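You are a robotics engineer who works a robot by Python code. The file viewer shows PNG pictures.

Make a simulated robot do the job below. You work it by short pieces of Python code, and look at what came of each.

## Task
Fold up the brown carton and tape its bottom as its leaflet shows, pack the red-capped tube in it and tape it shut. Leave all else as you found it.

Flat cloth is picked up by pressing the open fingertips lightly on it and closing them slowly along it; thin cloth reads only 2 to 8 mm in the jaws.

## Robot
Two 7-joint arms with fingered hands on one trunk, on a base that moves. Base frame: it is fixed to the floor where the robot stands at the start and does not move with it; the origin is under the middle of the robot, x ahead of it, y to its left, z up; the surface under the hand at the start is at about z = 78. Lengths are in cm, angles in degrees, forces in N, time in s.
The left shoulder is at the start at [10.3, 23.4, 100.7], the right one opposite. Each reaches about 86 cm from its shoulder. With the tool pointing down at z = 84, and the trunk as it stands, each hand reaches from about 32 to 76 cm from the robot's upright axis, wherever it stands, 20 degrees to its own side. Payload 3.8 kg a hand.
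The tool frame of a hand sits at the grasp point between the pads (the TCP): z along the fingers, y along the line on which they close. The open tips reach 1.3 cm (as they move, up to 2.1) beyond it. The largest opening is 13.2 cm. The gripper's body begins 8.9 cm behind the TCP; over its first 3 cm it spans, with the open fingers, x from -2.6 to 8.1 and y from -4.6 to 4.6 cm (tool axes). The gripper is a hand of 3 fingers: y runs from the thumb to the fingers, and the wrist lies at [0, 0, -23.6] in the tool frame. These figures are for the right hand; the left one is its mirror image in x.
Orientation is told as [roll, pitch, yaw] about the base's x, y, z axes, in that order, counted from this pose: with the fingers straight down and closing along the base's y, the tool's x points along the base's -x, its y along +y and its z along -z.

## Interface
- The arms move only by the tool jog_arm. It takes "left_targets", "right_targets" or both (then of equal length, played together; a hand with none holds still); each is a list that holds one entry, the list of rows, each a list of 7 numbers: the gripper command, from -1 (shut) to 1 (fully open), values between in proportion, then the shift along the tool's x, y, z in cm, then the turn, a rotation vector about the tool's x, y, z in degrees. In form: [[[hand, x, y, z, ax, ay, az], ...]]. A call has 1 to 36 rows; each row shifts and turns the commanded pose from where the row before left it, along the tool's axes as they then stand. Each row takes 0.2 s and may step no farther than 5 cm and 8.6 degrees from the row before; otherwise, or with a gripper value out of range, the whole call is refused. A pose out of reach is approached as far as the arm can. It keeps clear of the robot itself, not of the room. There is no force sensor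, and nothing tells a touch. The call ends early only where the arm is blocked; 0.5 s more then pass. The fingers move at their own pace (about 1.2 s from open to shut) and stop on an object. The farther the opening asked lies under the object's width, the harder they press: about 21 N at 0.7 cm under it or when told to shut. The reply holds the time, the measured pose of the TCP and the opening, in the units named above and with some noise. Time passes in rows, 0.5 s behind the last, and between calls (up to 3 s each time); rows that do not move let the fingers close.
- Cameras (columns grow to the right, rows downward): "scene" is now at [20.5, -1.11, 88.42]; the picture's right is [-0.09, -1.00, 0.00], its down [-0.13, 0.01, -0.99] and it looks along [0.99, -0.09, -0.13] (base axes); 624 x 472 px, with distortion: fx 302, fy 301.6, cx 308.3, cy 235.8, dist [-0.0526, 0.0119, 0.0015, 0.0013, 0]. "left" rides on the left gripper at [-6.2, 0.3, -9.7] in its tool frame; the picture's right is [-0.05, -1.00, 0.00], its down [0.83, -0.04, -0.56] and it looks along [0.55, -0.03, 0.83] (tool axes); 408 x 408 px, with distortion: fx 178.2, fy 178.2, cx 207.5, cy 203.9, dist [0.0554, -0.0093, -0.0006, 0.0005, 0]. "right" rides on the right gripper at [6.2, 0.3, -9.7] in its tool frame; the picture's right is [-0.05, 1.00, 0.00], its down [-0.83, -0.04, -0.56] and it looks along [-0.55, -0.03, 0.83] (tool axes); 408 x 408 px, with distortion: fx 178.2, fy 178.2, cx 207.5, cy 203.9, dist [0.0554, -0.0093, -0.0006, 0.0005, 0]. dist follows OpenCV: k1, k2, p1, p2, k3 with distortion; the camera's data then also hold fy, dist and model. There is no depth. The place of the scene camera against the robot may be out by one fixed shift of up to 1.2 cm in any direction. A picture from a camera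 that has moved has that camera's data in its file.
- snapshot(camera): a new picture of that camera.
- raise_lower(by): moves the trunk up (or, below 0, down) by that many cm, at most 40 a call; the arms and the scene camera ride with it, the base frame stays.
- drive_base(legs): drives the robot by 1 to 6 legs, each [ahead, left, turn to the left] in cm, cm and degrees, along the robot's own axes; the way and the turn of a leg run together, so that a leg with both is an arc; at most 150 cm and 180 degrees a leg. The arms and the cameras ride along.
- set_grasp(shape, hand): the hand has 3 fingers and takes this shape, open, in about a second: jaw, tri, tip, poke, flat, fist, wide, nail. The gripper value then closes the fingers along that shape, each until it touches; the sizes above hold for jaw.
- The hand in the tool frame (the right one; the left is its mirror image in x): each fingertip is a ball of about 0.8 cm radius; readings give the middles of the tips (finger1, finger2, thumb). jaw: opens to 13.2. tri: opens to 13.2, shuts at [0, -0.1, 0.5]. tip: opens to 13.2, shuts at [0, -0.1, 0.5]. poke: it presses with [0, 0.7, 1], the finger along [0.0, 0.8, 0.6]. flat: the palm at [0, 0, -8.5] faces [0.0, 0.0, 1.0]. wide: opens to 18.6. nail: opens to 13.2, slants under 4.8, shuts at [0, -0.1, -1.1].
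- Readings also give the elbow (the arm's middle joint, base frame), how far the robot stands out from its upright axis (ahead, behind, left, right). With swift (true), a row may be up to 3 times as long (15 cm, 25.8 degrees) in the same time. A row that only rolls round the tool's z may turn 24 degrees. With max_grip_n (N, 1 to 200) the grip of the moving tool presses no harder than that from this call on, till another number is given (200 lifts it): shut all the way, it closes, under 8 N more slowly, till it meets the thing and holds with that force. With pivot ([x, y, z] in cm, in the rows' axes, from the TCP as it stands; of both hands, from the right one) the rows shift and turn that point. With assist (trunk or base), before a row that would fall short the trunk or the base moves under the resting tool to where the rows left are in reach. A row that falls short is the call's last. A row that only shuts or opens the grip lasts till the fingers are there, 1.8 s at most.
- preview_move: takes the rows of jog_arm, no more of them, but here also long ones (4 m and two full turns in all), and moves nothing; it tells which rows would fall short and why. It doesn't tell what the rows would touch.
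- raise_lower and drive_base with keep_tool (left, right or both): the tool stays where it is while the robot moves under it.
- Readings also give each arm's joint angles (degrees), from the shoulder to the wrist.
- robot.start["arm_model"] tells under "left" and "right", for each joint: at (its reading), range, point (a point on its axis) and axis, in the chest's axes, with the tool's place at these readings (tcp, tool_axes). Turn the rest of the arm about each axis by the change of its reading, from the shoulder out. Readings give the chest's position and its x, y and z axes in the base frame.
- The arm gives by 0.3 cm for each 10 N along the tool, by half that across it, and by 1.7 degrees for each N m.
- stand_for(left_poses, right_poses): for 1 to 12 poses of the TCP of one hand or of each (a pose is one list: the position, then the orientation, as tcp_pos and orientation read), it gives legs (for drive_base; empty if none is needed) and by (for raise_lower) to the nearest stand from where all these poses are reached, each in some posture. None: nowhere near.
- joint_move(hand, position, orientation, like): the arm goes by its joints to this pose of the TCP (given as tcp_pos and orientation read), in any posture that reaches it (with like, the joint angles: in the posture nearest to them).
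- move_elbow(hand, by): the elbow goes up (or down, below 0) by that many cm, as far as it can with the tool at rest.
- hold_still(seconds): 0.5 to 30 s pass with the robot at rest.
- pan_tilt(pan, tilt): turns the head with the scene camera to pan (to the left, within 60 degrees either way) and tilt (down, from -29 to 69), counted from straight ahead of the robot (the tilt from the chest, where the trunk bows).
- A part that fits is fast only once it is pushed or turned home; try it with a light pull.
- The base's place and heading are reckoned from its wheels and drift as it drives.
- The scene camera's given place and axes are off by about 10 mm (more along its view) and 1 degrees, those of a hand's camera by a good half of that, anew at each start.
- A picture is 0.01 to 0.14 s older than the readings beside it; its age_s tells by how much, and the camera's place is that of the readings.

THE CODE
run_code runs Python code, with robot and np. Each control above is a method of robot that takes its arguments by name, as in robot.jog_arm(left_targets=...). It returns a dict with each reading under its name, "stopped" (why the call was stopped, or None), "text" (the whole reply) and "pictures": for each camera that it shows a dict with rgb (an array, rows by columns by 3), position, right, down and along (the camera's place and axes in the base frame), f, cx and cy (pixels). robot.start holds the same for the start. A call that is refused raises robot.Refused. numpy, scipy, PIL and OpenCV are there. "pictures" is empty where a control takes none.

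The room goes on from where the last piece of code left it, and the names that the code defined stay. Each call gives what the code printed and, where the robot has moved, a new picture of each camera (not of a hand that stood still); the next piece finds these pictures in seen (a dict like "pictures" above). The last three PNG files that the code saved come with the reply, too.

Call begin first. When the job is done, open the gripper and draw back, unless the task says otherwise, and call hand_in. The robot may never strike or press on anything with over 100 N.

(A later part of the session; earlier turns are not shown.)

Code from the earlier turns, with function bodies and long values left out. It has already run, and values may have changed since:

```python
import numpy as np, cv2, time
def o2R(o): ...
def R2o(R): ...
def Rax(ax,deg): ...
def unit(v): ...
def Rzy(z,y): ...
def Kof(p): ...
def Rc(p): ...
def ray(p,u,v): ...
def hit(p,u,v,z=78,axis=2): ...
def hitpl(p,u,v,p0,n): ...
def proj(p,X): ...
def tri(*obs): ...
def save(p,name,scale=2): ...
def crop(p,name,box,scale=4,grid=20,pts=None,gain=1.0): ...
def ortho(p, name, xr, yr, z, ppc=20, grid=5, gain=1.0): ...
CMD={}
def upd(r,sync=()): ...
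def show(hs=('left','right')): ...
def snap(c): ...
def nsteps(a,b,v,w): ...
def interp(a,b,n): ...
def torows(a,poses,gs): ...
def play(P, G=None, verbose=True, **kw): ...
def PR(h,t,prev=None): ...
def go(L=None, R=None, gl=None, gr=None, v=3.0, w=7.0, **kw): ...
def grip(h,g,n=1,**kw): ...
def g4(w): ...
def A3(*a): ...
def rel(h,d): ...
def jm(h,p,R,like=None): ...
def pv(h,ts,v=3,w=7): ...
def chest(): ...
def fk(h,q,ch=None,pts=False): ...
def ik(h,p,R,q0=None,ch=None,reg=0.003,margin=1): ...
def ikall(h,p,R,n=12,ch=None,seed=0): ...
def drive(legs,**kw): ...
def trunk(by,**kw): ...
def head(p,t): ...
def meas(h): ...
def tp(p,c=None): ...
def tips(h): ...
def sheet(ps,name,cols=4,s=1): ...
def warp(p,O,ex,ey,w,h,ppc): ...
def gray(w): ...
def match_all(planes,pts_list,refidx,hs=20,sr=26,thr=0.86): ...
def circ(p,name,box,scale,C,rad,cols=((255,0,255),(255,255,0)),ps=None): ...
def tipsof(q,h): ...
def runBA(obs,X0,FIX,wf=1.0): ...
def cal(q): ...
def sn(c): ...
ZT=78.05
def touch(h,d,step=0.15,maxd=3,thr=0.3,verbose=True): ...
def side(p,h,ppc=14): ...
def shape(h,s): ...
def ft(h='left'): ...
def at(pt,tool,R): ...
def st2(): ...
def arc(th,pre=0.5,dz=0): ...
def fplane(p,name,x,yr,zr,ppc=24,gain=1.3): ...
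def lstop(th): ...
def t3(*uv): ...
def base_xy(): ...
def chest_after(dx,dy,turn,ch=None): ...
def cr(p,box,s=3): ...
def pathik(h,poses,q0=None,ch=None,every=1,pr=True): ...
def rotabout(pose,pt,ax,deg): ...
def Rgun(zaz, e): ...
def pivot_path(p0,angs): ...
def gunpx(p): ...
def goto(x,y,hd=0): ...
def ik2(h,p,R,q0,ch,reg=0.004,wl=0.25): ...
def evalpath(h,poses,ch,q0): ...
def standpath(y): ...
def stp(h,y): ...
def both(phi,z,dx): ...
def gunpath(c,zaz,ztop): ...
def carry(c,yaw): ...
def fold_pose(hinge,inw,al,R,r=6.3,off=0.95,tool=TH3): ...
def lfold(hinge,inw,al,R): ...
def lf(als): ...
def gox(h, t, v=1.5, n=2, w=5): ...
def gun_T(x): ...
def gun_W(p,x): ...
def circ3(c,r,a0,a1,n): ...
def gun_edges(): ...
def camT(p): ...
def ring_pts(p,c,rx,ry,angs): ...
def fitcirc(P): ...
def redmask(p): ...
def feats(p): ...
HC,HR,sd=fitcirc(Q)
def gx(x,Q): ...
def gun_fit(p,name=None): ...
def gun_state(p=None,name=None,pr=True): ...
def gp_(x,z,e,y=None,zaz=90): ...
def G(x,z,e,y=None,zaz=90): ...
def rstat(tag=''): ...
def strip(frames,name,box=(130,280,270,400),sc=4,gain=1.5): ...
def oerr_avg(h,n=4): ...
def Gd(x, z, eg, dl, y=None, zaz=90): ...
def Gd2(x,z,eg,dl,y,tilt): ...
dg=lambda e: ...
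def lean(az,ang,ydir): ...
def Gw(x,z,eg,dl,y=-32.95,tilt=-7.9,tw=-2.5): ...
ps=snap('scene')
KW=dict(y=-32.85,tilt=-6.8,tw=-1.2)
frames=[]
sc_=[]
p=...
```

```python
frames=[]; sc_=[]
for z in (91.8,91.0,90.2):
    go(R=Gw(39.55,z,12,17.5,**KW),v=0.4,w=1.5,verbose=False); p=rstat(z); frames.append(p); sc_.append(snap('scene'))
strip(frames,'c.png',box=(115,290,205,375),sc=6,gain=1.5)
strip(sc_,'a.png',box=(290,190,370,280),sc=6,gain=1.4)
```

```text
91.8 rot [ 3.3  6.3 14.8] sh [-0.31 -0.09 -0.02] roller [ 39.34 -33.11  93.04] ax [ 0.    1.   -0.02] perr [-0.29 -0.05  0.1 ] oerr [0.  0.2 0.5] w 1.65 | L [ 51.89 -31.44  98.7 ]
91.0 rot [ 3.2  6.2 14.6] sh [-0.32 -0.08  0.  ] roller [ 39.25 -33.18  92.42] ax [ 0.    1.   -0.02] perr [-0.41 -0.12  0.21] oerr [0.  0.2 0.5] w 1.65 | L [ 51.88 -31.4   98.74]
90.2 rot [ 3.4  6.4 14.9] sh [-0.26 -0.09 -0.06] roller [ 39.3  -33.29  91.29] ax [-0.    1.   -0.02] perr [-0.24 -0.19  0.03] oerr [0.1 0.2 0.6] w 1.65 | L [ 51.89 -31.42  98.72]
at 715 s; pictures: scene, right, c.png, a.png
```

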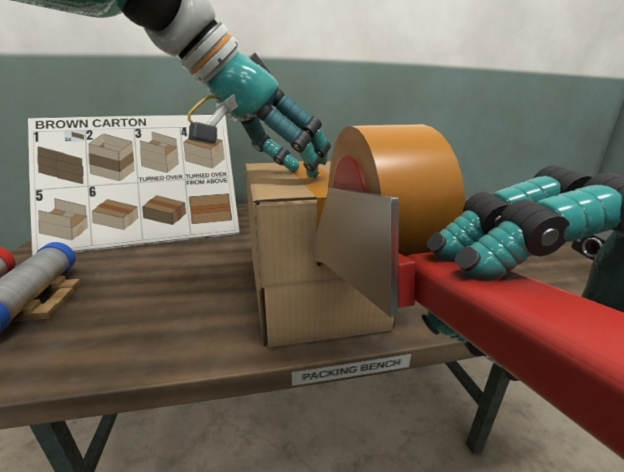

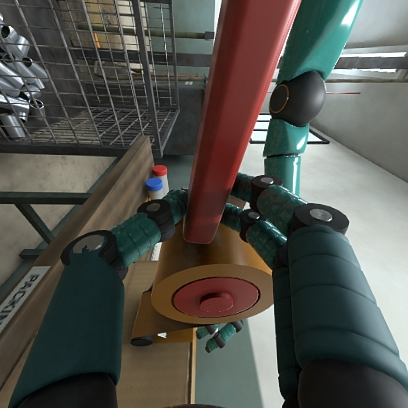

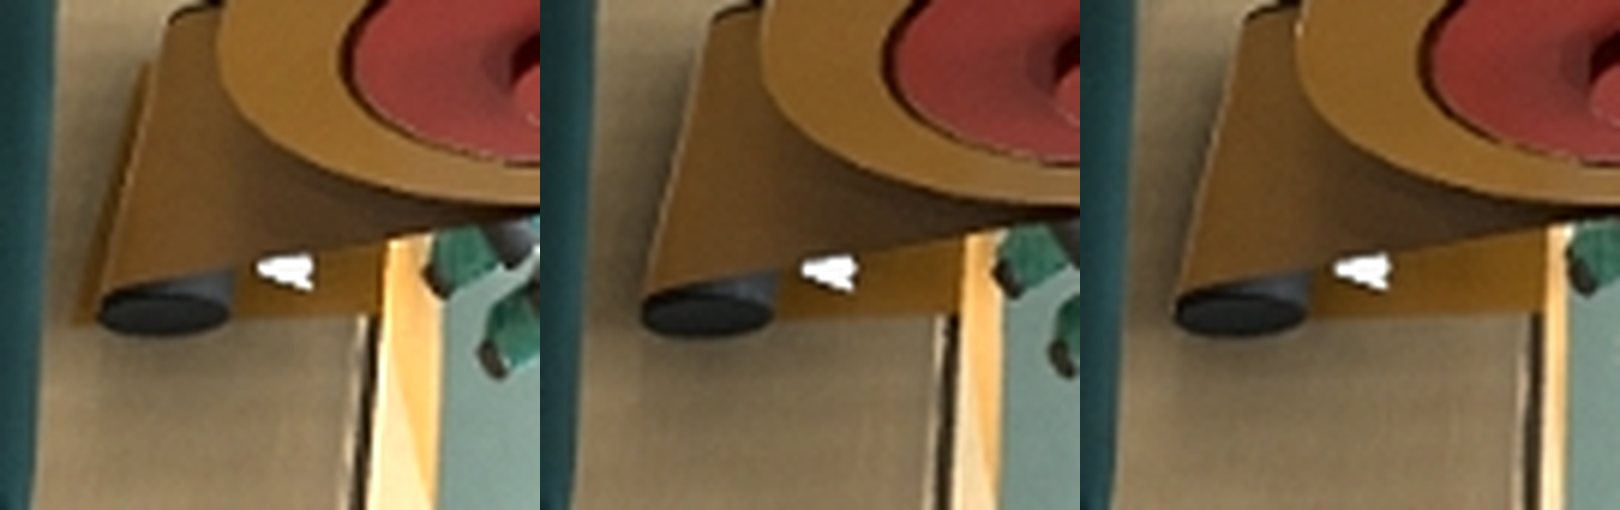

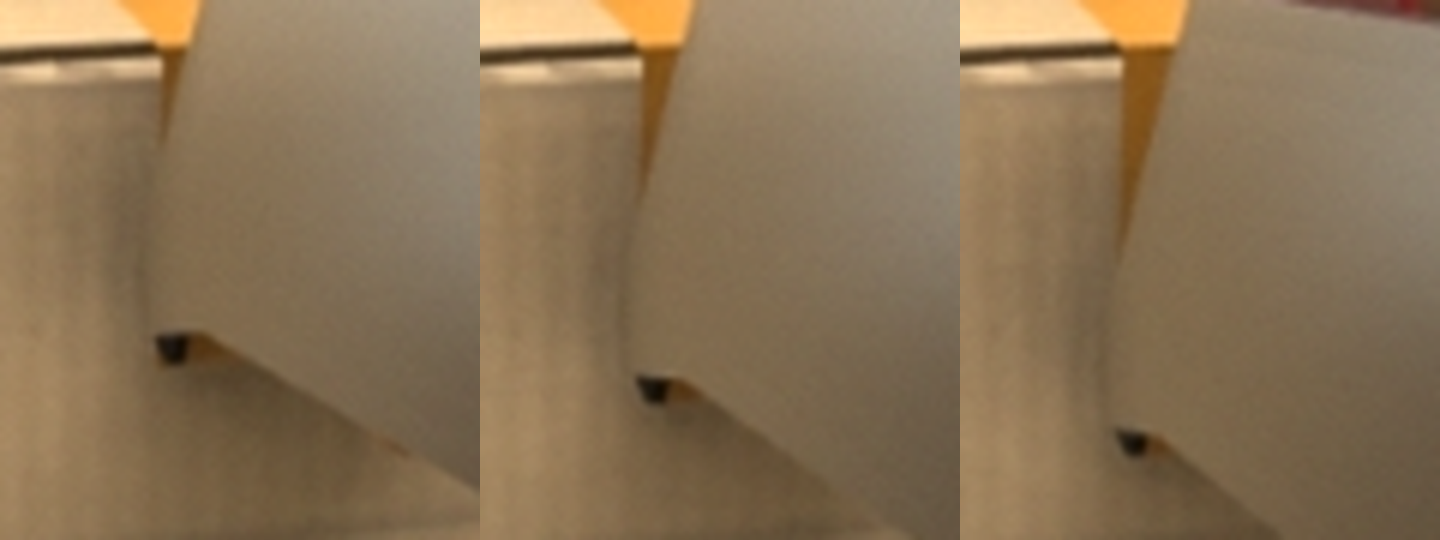

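```python
frames=[]
for x,z,e,dl in ((39.4,90.6,12,14),(39.2,91.0,12,11),(39.15,91.0,22,10.5),(39.15,91.0,32,10),(39.15,91.0,40,9.5)):
    go(R=Gw(x,z,e,dl,**KW),v=1.0,w=2.5,verbose=False); p=rstat((x,z,e,dl)); frames.append(p)
strip([frames[i] for i in (1,3,4)],'c.png',box=(130,290,220,375),sc=6,gain=1.5)
pl=snap('left'); crop(pl,'b.png',(0,100,260,360),4,grid=0)
```

```text
(39.4, 90.6, 12, 14) rot [ 3.2  6.1 12.8] sh [-0.48 -0.09  0.1 ] roller [ 39.5  -33.12  91.34] ax [ 0.    1.   -0.02] perr [-0.02 -0.1   0.05] oerr [-0.2  0.2 -0. ] w 1.59 | L [ 51.93 -31.43  98.71]
(39.2, 91.0, 12, 11) rot [ 3.3  6.8 12.2] sh [-0.53 -0.08  0.14] roller [ 38.9  -32.92  90.98] ax [-0.01  1.   -0.02] perr [-0.15 -0.18  0.13] oerr [-0.1  0.3  0. ] w 1.6 | L [ 51.91 -31.47  98.7 ]
(39.15, 91.0, 22, 10.5) rot [ 2.7  7.1 12.4] sh [-0.49 -0.06  0.1 ] roller [ 38.69 -32.77  90.71] ax [-0.01  1.   -0.01] perr [-0.09 -0.1   0.12] oerr [-0.   0.2  0.1] w 1.6 | L [ 51.88 -31.47  98.73]
(39.15, 91.0, 32, 10) rot [ 3.4  7.4 12. ] sh [-0.56 -0.07  0.13] roller [ 38.72 -32.65  90.56] ax [-0.03  1.   -0.01] perr [-0.01 -0.11  0.05] oerr [-0.3  0.4  0.1] w 1.6 | L [ 51.88 -31.48  98.73]
(39.15, 91.0, 40, 9.5) rot [ 3.8  7.9 11.9] sh [-0.51 -0.11  0.07] roller [ 38.46 -32.72  90.51] ax [-0.04  1.   -0.01] perr [ 0.02 -0.1   0.13] oerr [0.2 0.1 0.1] w 1.6 | L [ 51.88 -31.48  98.73]
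at 720 s; pictures: scene, right, c.png, b.png
```

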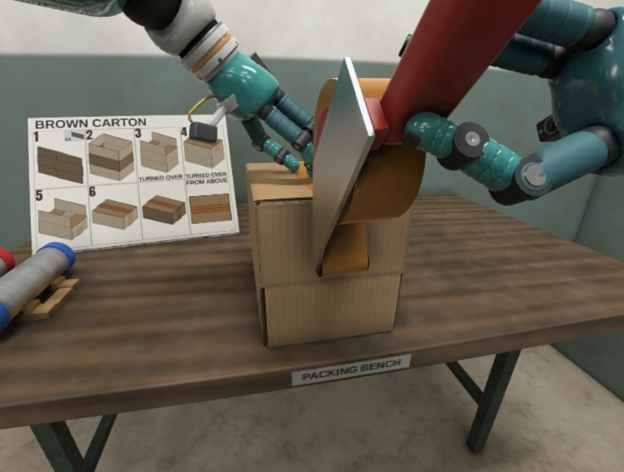

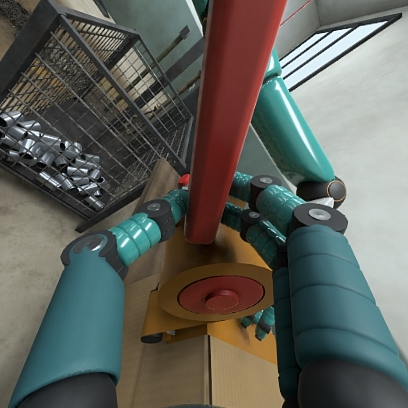

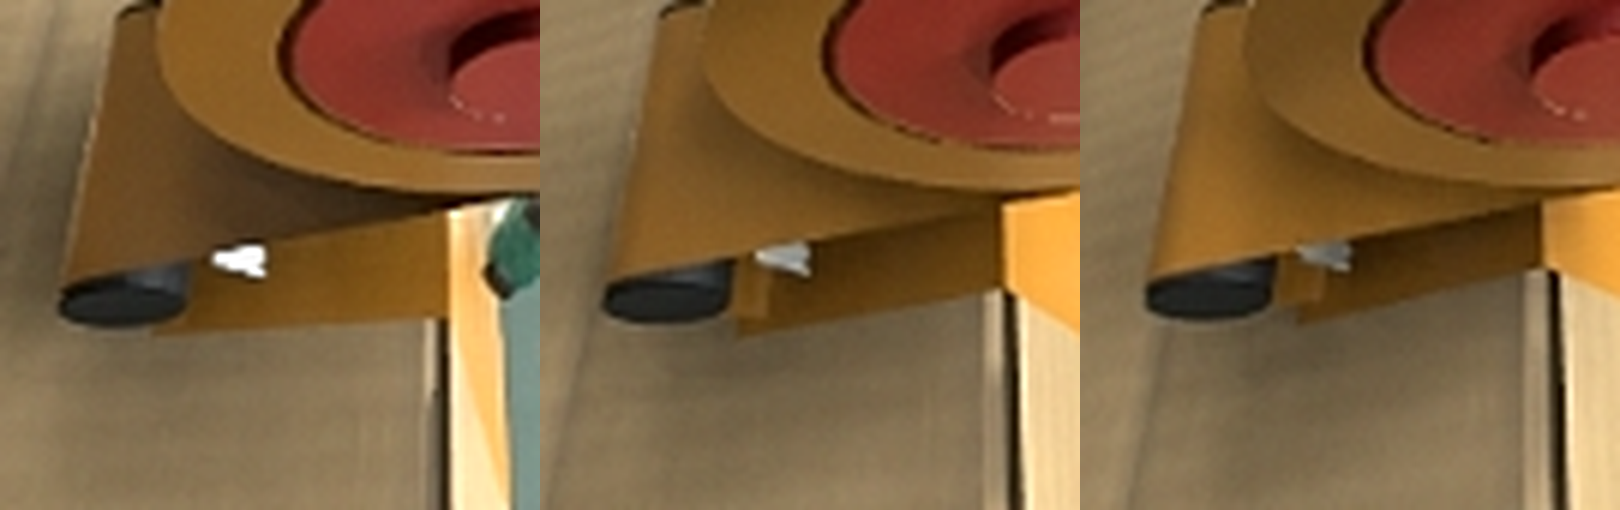

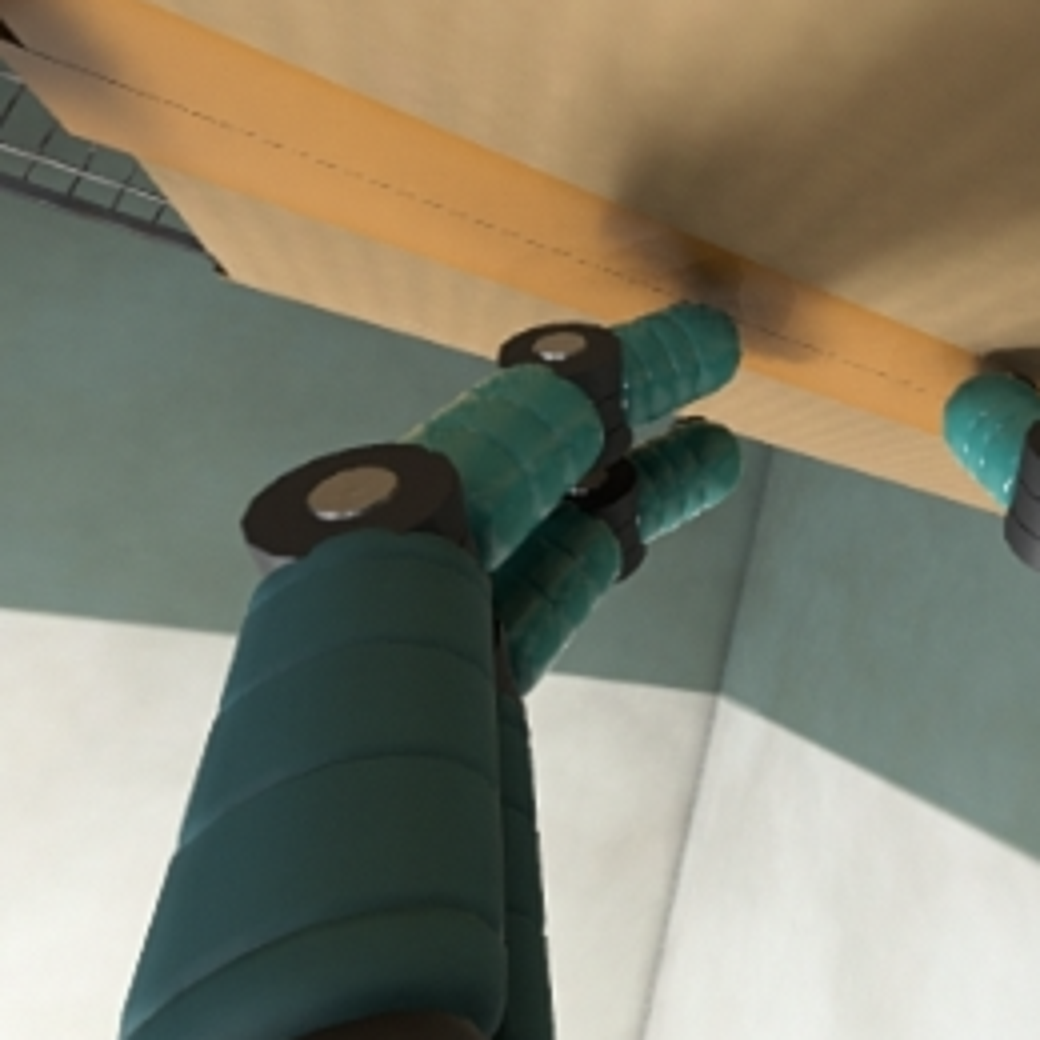

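```python
frames=[]
for x,z,e,dl in ((39.2,90.6,46,11.8),(39.3,90.3,50,11.6),(39.3,90.3,54,11.5)):
    go(R=Gw(x-0.15,z,e,dl,**KW),v=0.6,w=1.5,verbose=False); p=rstat((x,z,e,dl)); frames.append(p)
strip(frames,'c.png',box=(130,290,220,375),sc=6,gain=1.5)
```

```text
(39.2, 90.6, 46, 11.8) rot [ 3.7  8.2 11.8] sh [-0.47 -0.1   0.04] roller [ 38.93 -32.7   90.84] ax [-0.04  1.   -0.  ] perr [-0.15 -0.21  0.24] oerr [-0.1  0.2 -0.1] w 1.59 | L [ 51.88 -31.48  98.73]
(39.3, 90.3, 50, 11.6) rot [ 3.7  8.1 11.7] sh [-0.57 -0.12  0.09] roller [ 39.18 -32.62  90.51] ax [-0.04  1.   -0.01] perr [-0.05 -0.04  0.33] oerr [ 0.3  0.  -0.3] w 1.59 | L [ 51.89 -31.47  98.72]
(39.3, 90.3, 54, 11.5) rot [ 4.   8.3 11.9] sh [-0.45 -0.13  0.  ] roller [ 38.73 -32.71  90.4 ] ax [-0.05  1.   -0.01] perr [-0.18 -0.1   0.28] oerr [ 0.3 -0.   0.1] w 1.59 | L [ 51.87 -31.48  98.73]
at 723 s; pictures: scene, right, c.png
```

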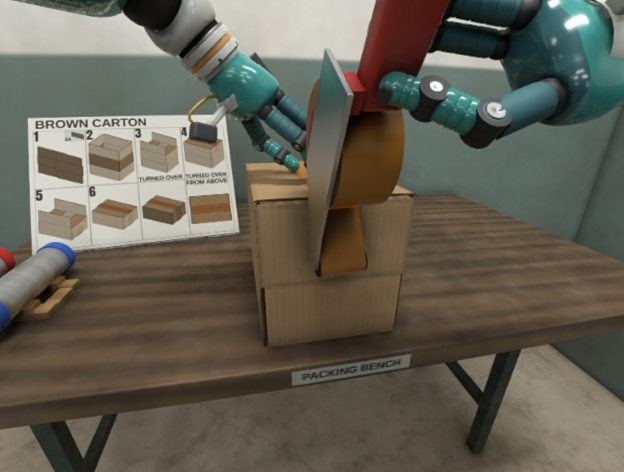

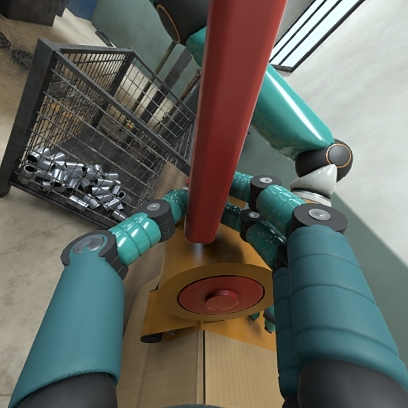

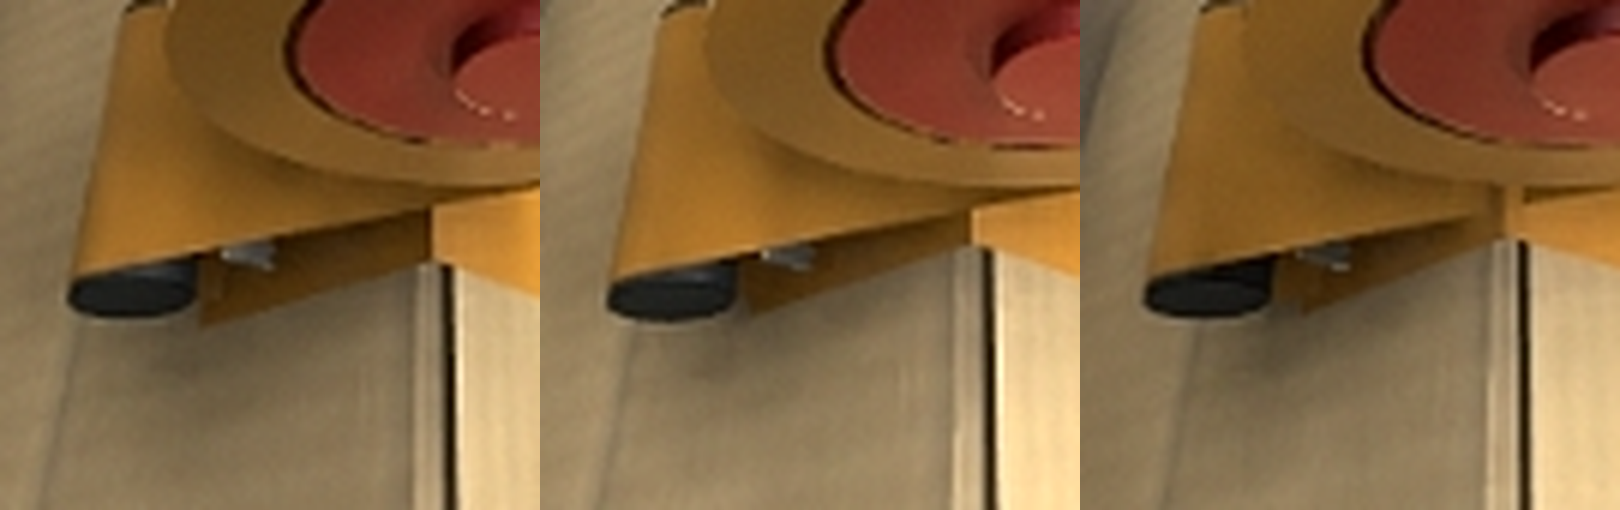

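```python
def avgsnap(c,n=4):
    P=[snap(c) for i in range(n)]; p=dict(P[-1]); p['rgb']=np.mean([q['rgb'] for q in P],0).round().astype('u1'); return p
p=avgsnap('right'); crop(p,'c.png',(135,310,205,360),16,grid=0,gain=2.0)
ps=avgsnap('scene'); crop(ps,'a.png',(300,220,390,295),12,grid=0,gain=1.6)
```

```text
at 723 s; pictures: c.png, a.png
```

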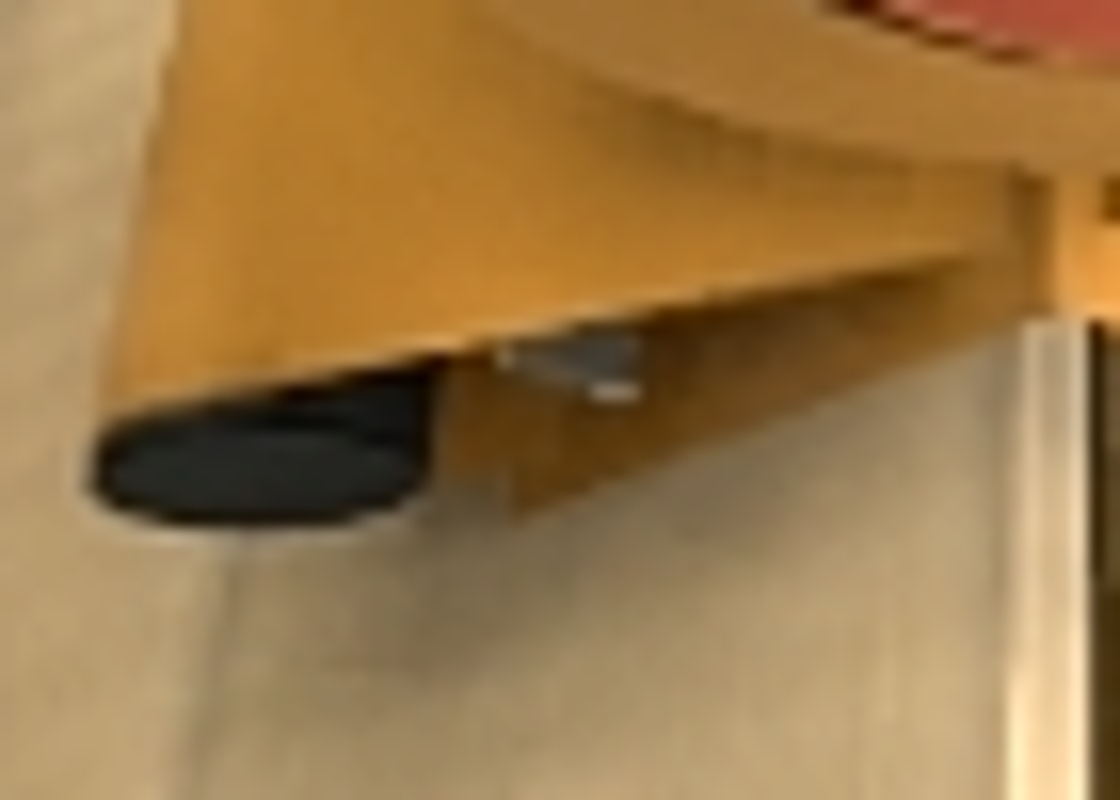

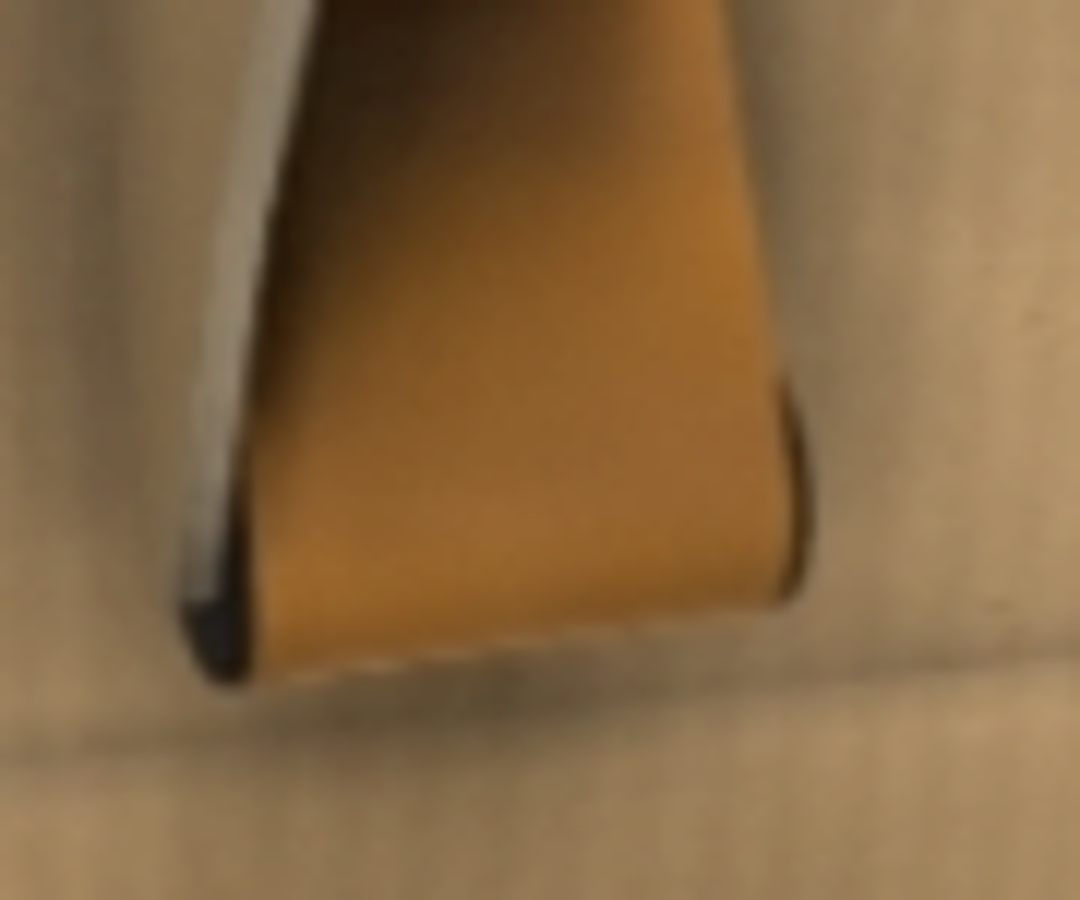

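```python
frames=[]
for x,z,e,dl in ((39.2,89.8,58,11.4),(39.3,89.5,61,11.3),(39.8,89.5,61,11.3)):
    go(R=Gw(x-0.15,z,e,dl,**KW),v=0.6,w=1.5,verbose=False); rstat((x,z,e,dl)); frames.append(avgsnap('right',3))
strip(frames,'c.png',box=(135,305,205,360),sc=8,gain=1.9)
```

```text
(39.2, 89.8, 58, 11.4) rot [ 3.6  6.2 12.2] sh [-0.43 -0.12  0.03] roller [ 38.28 -32.91  90.16] ax [-0.03  1.   -0.02] perr [-0.51  0.1   0.52] oerr [ 0.2  0.7 -0.2] w 1.59 | L [ 51.63 -31.52  98.83]
(39.3, 89.5, 61, 11.3) rot [ 3.8  5.9 12.5] sh [-0.38 -0.12  0.  ] roller [ 37.86 -32.83  90.19] ax [-0.03  1.   -0.02] perr [-0.79  0.17  0.88] oerr [-0.1  0.9 -0. ] w 1.67 | L [ 51.58 -31.5   98.81]
(39.8, 89.5, 61, 11.3) rot [ 3.5  6.3 13.3] sh [-0.36 -0.14 -0.02] roller [ 38.24 -32.84  89.99] ax [-0.03  1.   -0.01] perr [-0.64  0.08  0.75] oerr [-0.1  0.8 -0. ] w 1.69 | L [ 51.64 -31.51  98.79]
at 726 s; pictures: scene, right, c.png
```

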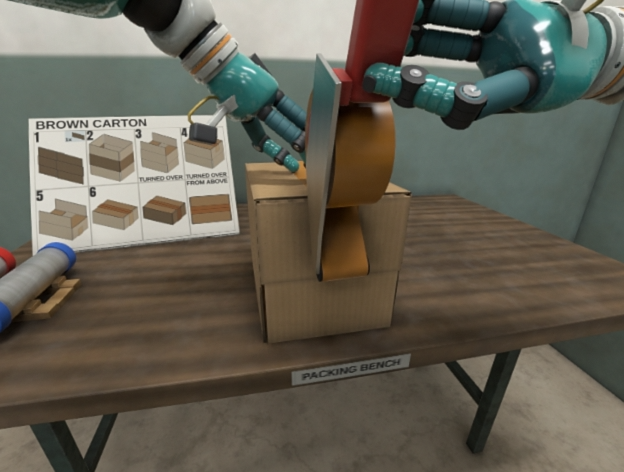

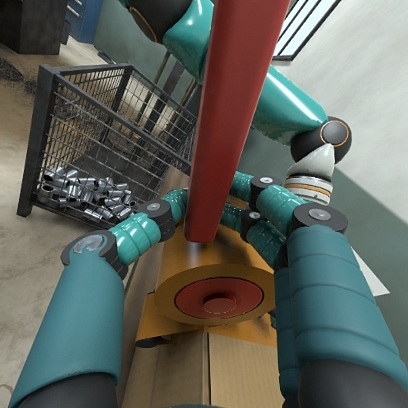

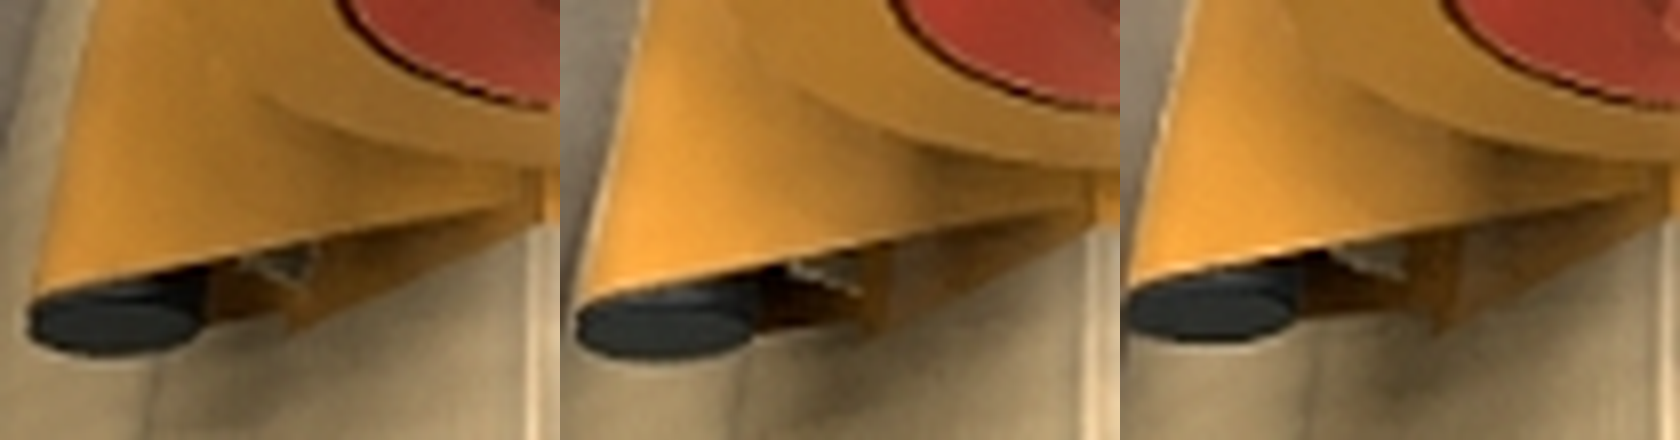

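```python
show(); ps1=snap('scene'); pl1=snap('left'); p1=snap('right')
go(R=Gw(38.6,90.6,52,11.6,**KW),v=0.6,w=2.5); rstat()
ps2=snap('scene'); pl2=snap('left')
strip([ps,ps1,ps2],'a.png',box=(230,40,430,360),sc=3,gain=1.1)
strip([pl1,pl2],'b.png',box=(0,0,408,408),sc=2,gain=1.0)
crop(avgsnap('right',3),'c.png',(120,250,300,408),6,grid=0,gain=1.5)
```

```text
L p [ 51.64 -31.51  98.79] z [ 0.18 -0.64 -0.74] y [-0.88 -0.44  0.16] w 3.42 err [-0.16 -0.01  0.69] [-0.1 -0.8 -0.2] q [96.1, 5.7, -52.9, 30.2, 98.2, -64.0, -125.5]
R p [ 32.59 -32.77 108.43] z [ 0.09  0.99 -0.07] y [ 0.76 -0.02  0.65] w 1.69 err [-0.64  0.08  0.75] [ 0.6 -0.   0.4] q [19.0, 45.0, 10.3, 117.0, 118.5, -64.0, -0.4]
R p [ 29.29 -32.92 107.71] z [ 0.1   0.99 -0.06] y [ 0.65 -0.02  0.76] w 1.69 err [-0.12 -0.07  0.09] [ 0.1  0.1 -0. ] q [12.8, 42.4, 13.7, 124.3, 116.2, -63.4, -7.5]
 rot [ 2.3  5.3 12.3] sh [-0.54 -0.11  0.08] roller [ 38.26 -33.37  90.45] ax [ 0.01  1.   -0.02] perr [-0.12 -0.07  0.09] oerr [-0.1  0.   0.1] w 1.69 | L [ 51.87 -31.46  98.74]
at 728 s; pictures: scene, right, a.png, b.png, c.png
```

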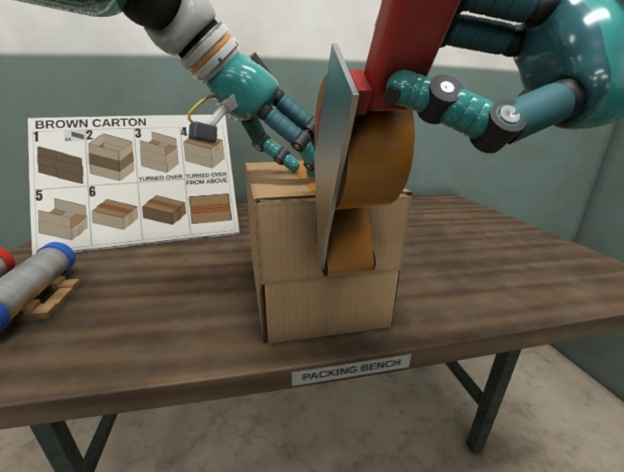

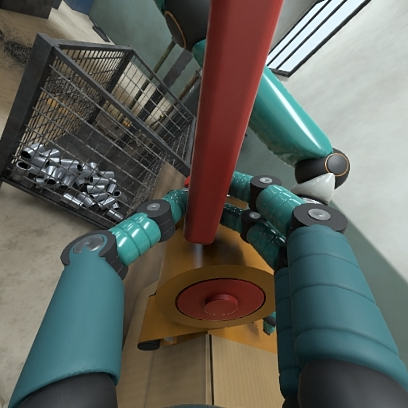

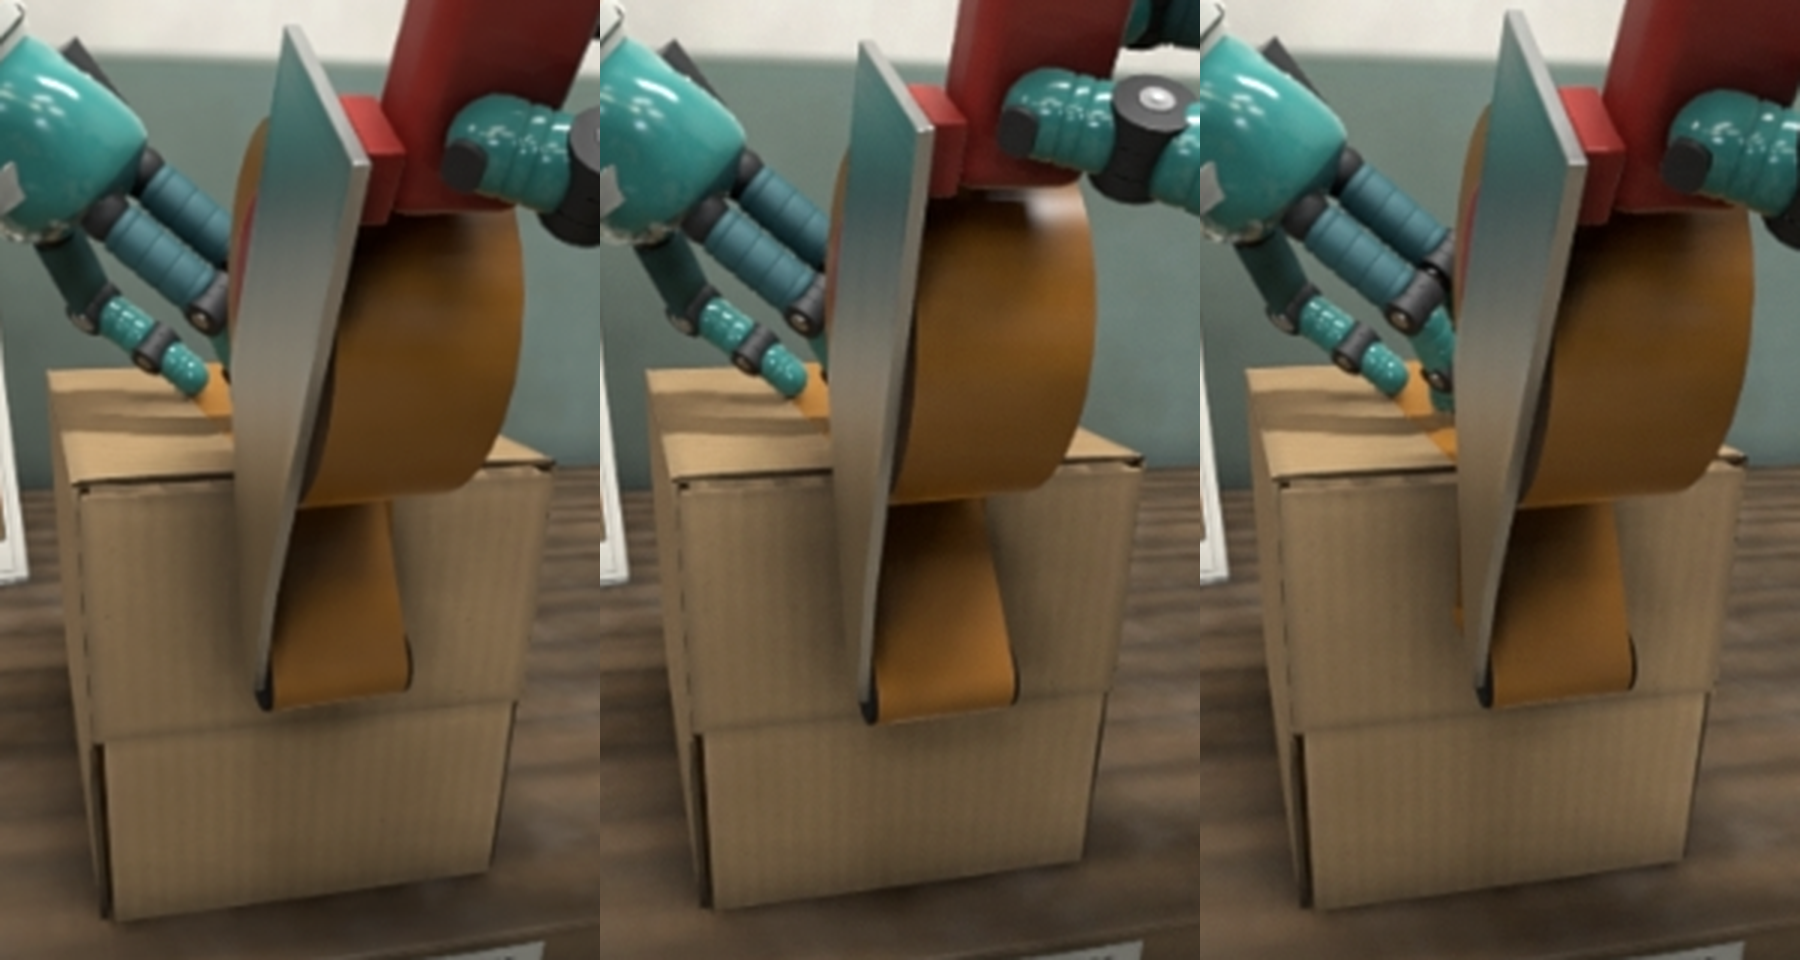

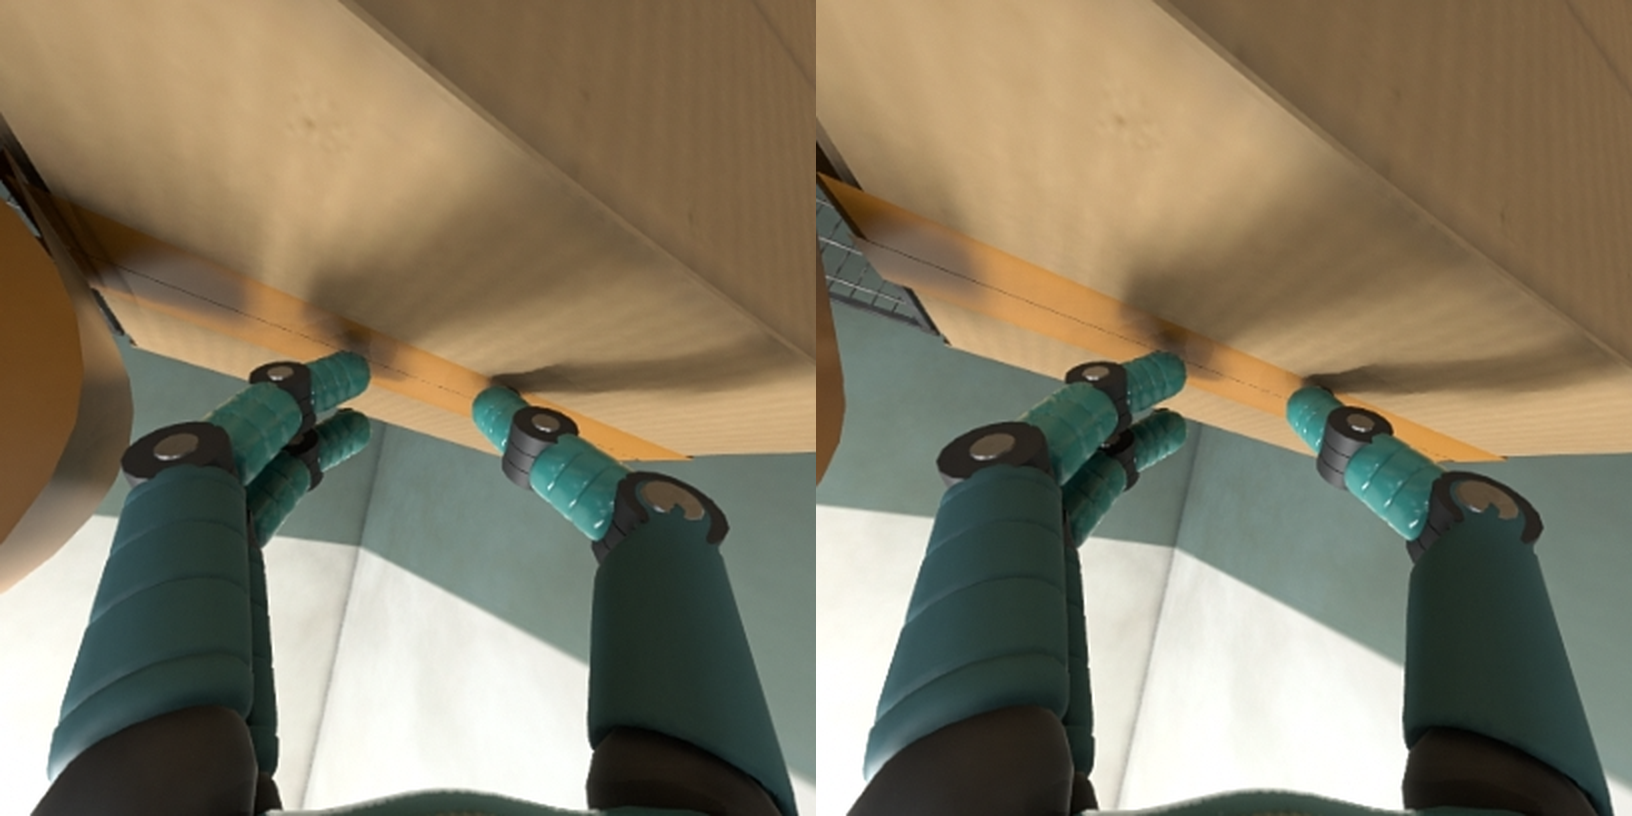

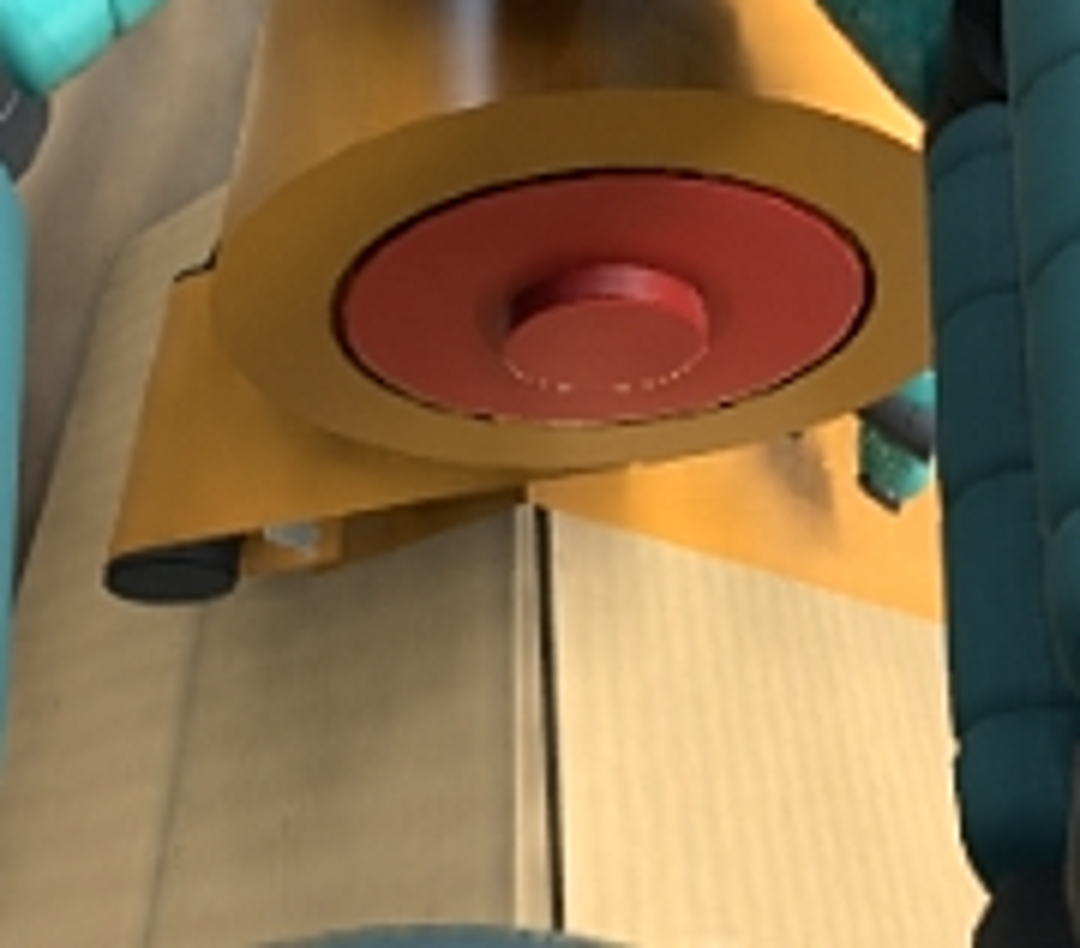

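```python
ps=avgsnap('scene',3)
crop(ps,'a.png',(240,170,430,360),6,grid=10,gain=1.3)
p=avgsnap('right',3); crop(p,'c.png',(120,300,240,408),9,grid=10,gain=1.4)
```

```text
at 728 s; pictures: a.png, c.png
```

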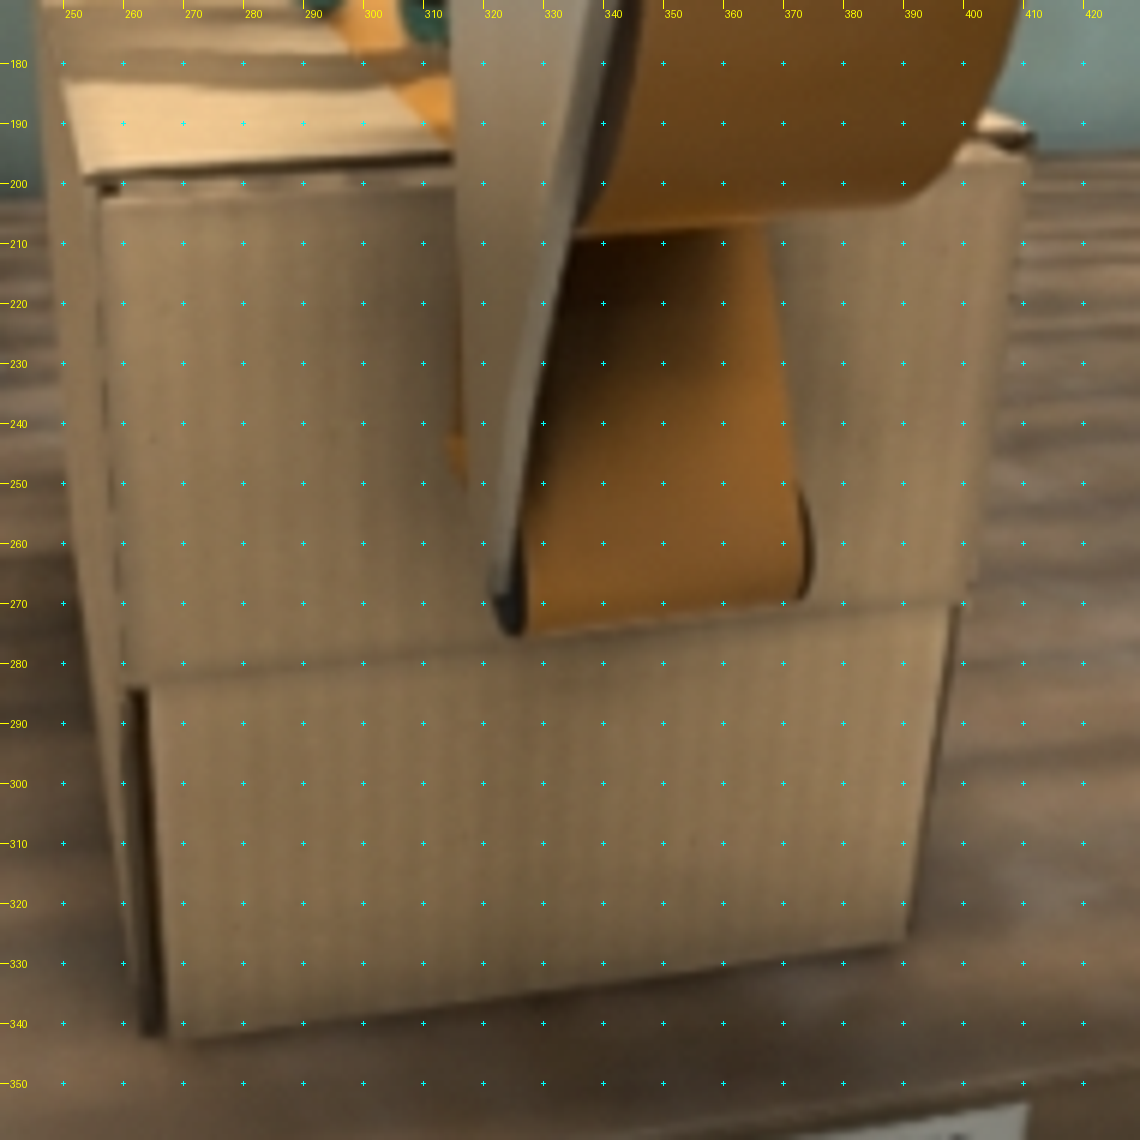

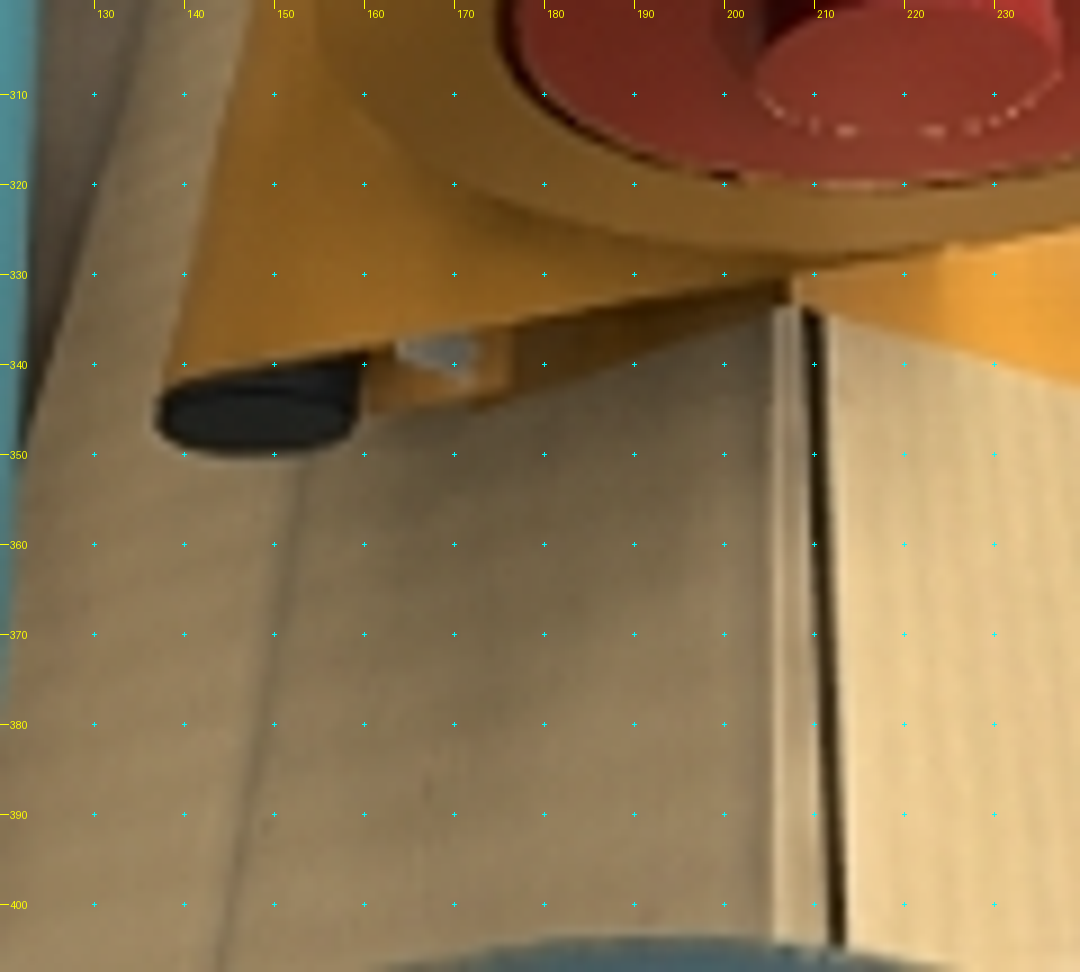

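```python
print('foot',hit(ps,267.5,342.7,z=ZT),hit(ps,390.3,326.2,z=ZT),' before',hit(ps,160+430/4,110+953/4,z=ZT),hit(ps,160+935/4,110+887/4,z=ZT))
print('roller end',tri((ps,373,260.5),(p,148,346)))
print('anchor left',hit(ps,314.5,242,z=41.8,axis=0),'anchor right',hit(p,176.3,343,z=41.8,axis=0),'tab end',hit(p,172,345,z=41.8,axis=0))
print('top edge',hit(p,205.5,340,z=96.4),hit(p,205,400,z=96.4), 'hinge',hit(p,153,352,z=86.6),hit(p,144,405,z=86.6))
print('roll',tri((ps,409,170),(p,212,300)) if False else '')
xs,rc,ax,_=gun_state(p); P,R=p['R']; print('hub',P+R@gx(xs,np.r_[HC,-2.31]),HC,HR)
```

```text
foot [ 41.6  -25.05  78.05] [ 41.42 -41.73  78.05]  before [ 40.63 -24.96  78.05] [ 40.28 -41.67  78.05]
roller end (array([ 37.81, -36.27,  90.61]), [0.15, 0.15])
anchor left [ 41.8  -30.97  91.35] anchor right [ 41.8  -35.39  90.8 ] tab end [ 41.8  -35.44  89.97]
top edge [ 41.25 -36.21  96.4 ] [ 41.1 -40.4  96.4] hinge [ 41.39 -35.62  86.6 ] [ 41.4 -40.1  86.6]
roll 
gun rot [ 2.3  5.3 12.3] sh [-0.56 -0.11  0.09] res 0.41 roller [ 38.31 -33.11  90.43] axis [ 0.01  1.   -0.02]
hub [ 36.38 -35.39 102.65] [-7.76  2.54] 3.5900435128206225
at 728 s; pictures: none, as the robot has not moved
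```

```python
frames=[]
for x,z,e,dl in ((39.2,90.3,44,12.3),(40.0,89.0,38,12.4),(40.1,87.5,38,12.4),(40.1,86,38,12.4)):
    go(R=Gw(x,z,e,dl,**KW),v=0.8,w=2,verbose=False); rstat((x,z,e,dl)); frames.append(avgsnap('right',3))
    if np.linalg.norm(meas('right')[0]-CMD['right'][0])>0.5: print('resisted'); break
strip(frames,'c.png',box=(130,305,210,365),sc=6,gain=1.9)
```

```text
(39.2, 90.3, 44, 12.3) rot [ 1.6  4.7 12.5] sh [-0.62 -0.1   0.15] roller [ 39.14 -33.43  90.37] ax [ 0.02  1.   -0.01] perr [-0.1  -0.18  0.2 ] oerr [0.  0.3 0.2] w 1.7 | L [ 51.84 -31.51  98.71]
(40.0, 89.0, 38, 12.4) rot [ 1.9  5.2 12.8] sh [-0.56 -0.09  0.11] roller [ 39.93 -33.22  89.12] ax [ 0.02  1.   -0.01] perr [-0.11  0.03  0.14] oerr [-0.1  0.  -0.1] w 1.71 | L [ 51.83 -31.46  98.77]
(40.1, 87.5, 38, 12.4) rot [ 1.9  4.9 12.8] sh [-0.57 -0.1   0.12] roller [ 39.9  -33.29  87.43] ax [ 0.03  1.   -0.01] perr [-0.18  0.01  0.01] oerr [-0.1  0.1  0.1] w 1.71 | L [ 51.85 -31.47  98.77]
(40.1, 86, 38, 12.4) rot [ 2.1  5.1 13. ] sh [-0.52 -0.13  0.05] roller [ 39.88 -33.49  85.98] ax [ 0.02  1.   -0.01] perr [-0.11 -0.13  0.09] oerr [-0.2 -0.1 -0. ] w 1.71 | L [ 51.84 -31.51  98.72]
at 732 s; pictures: scene, right, c.png
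```

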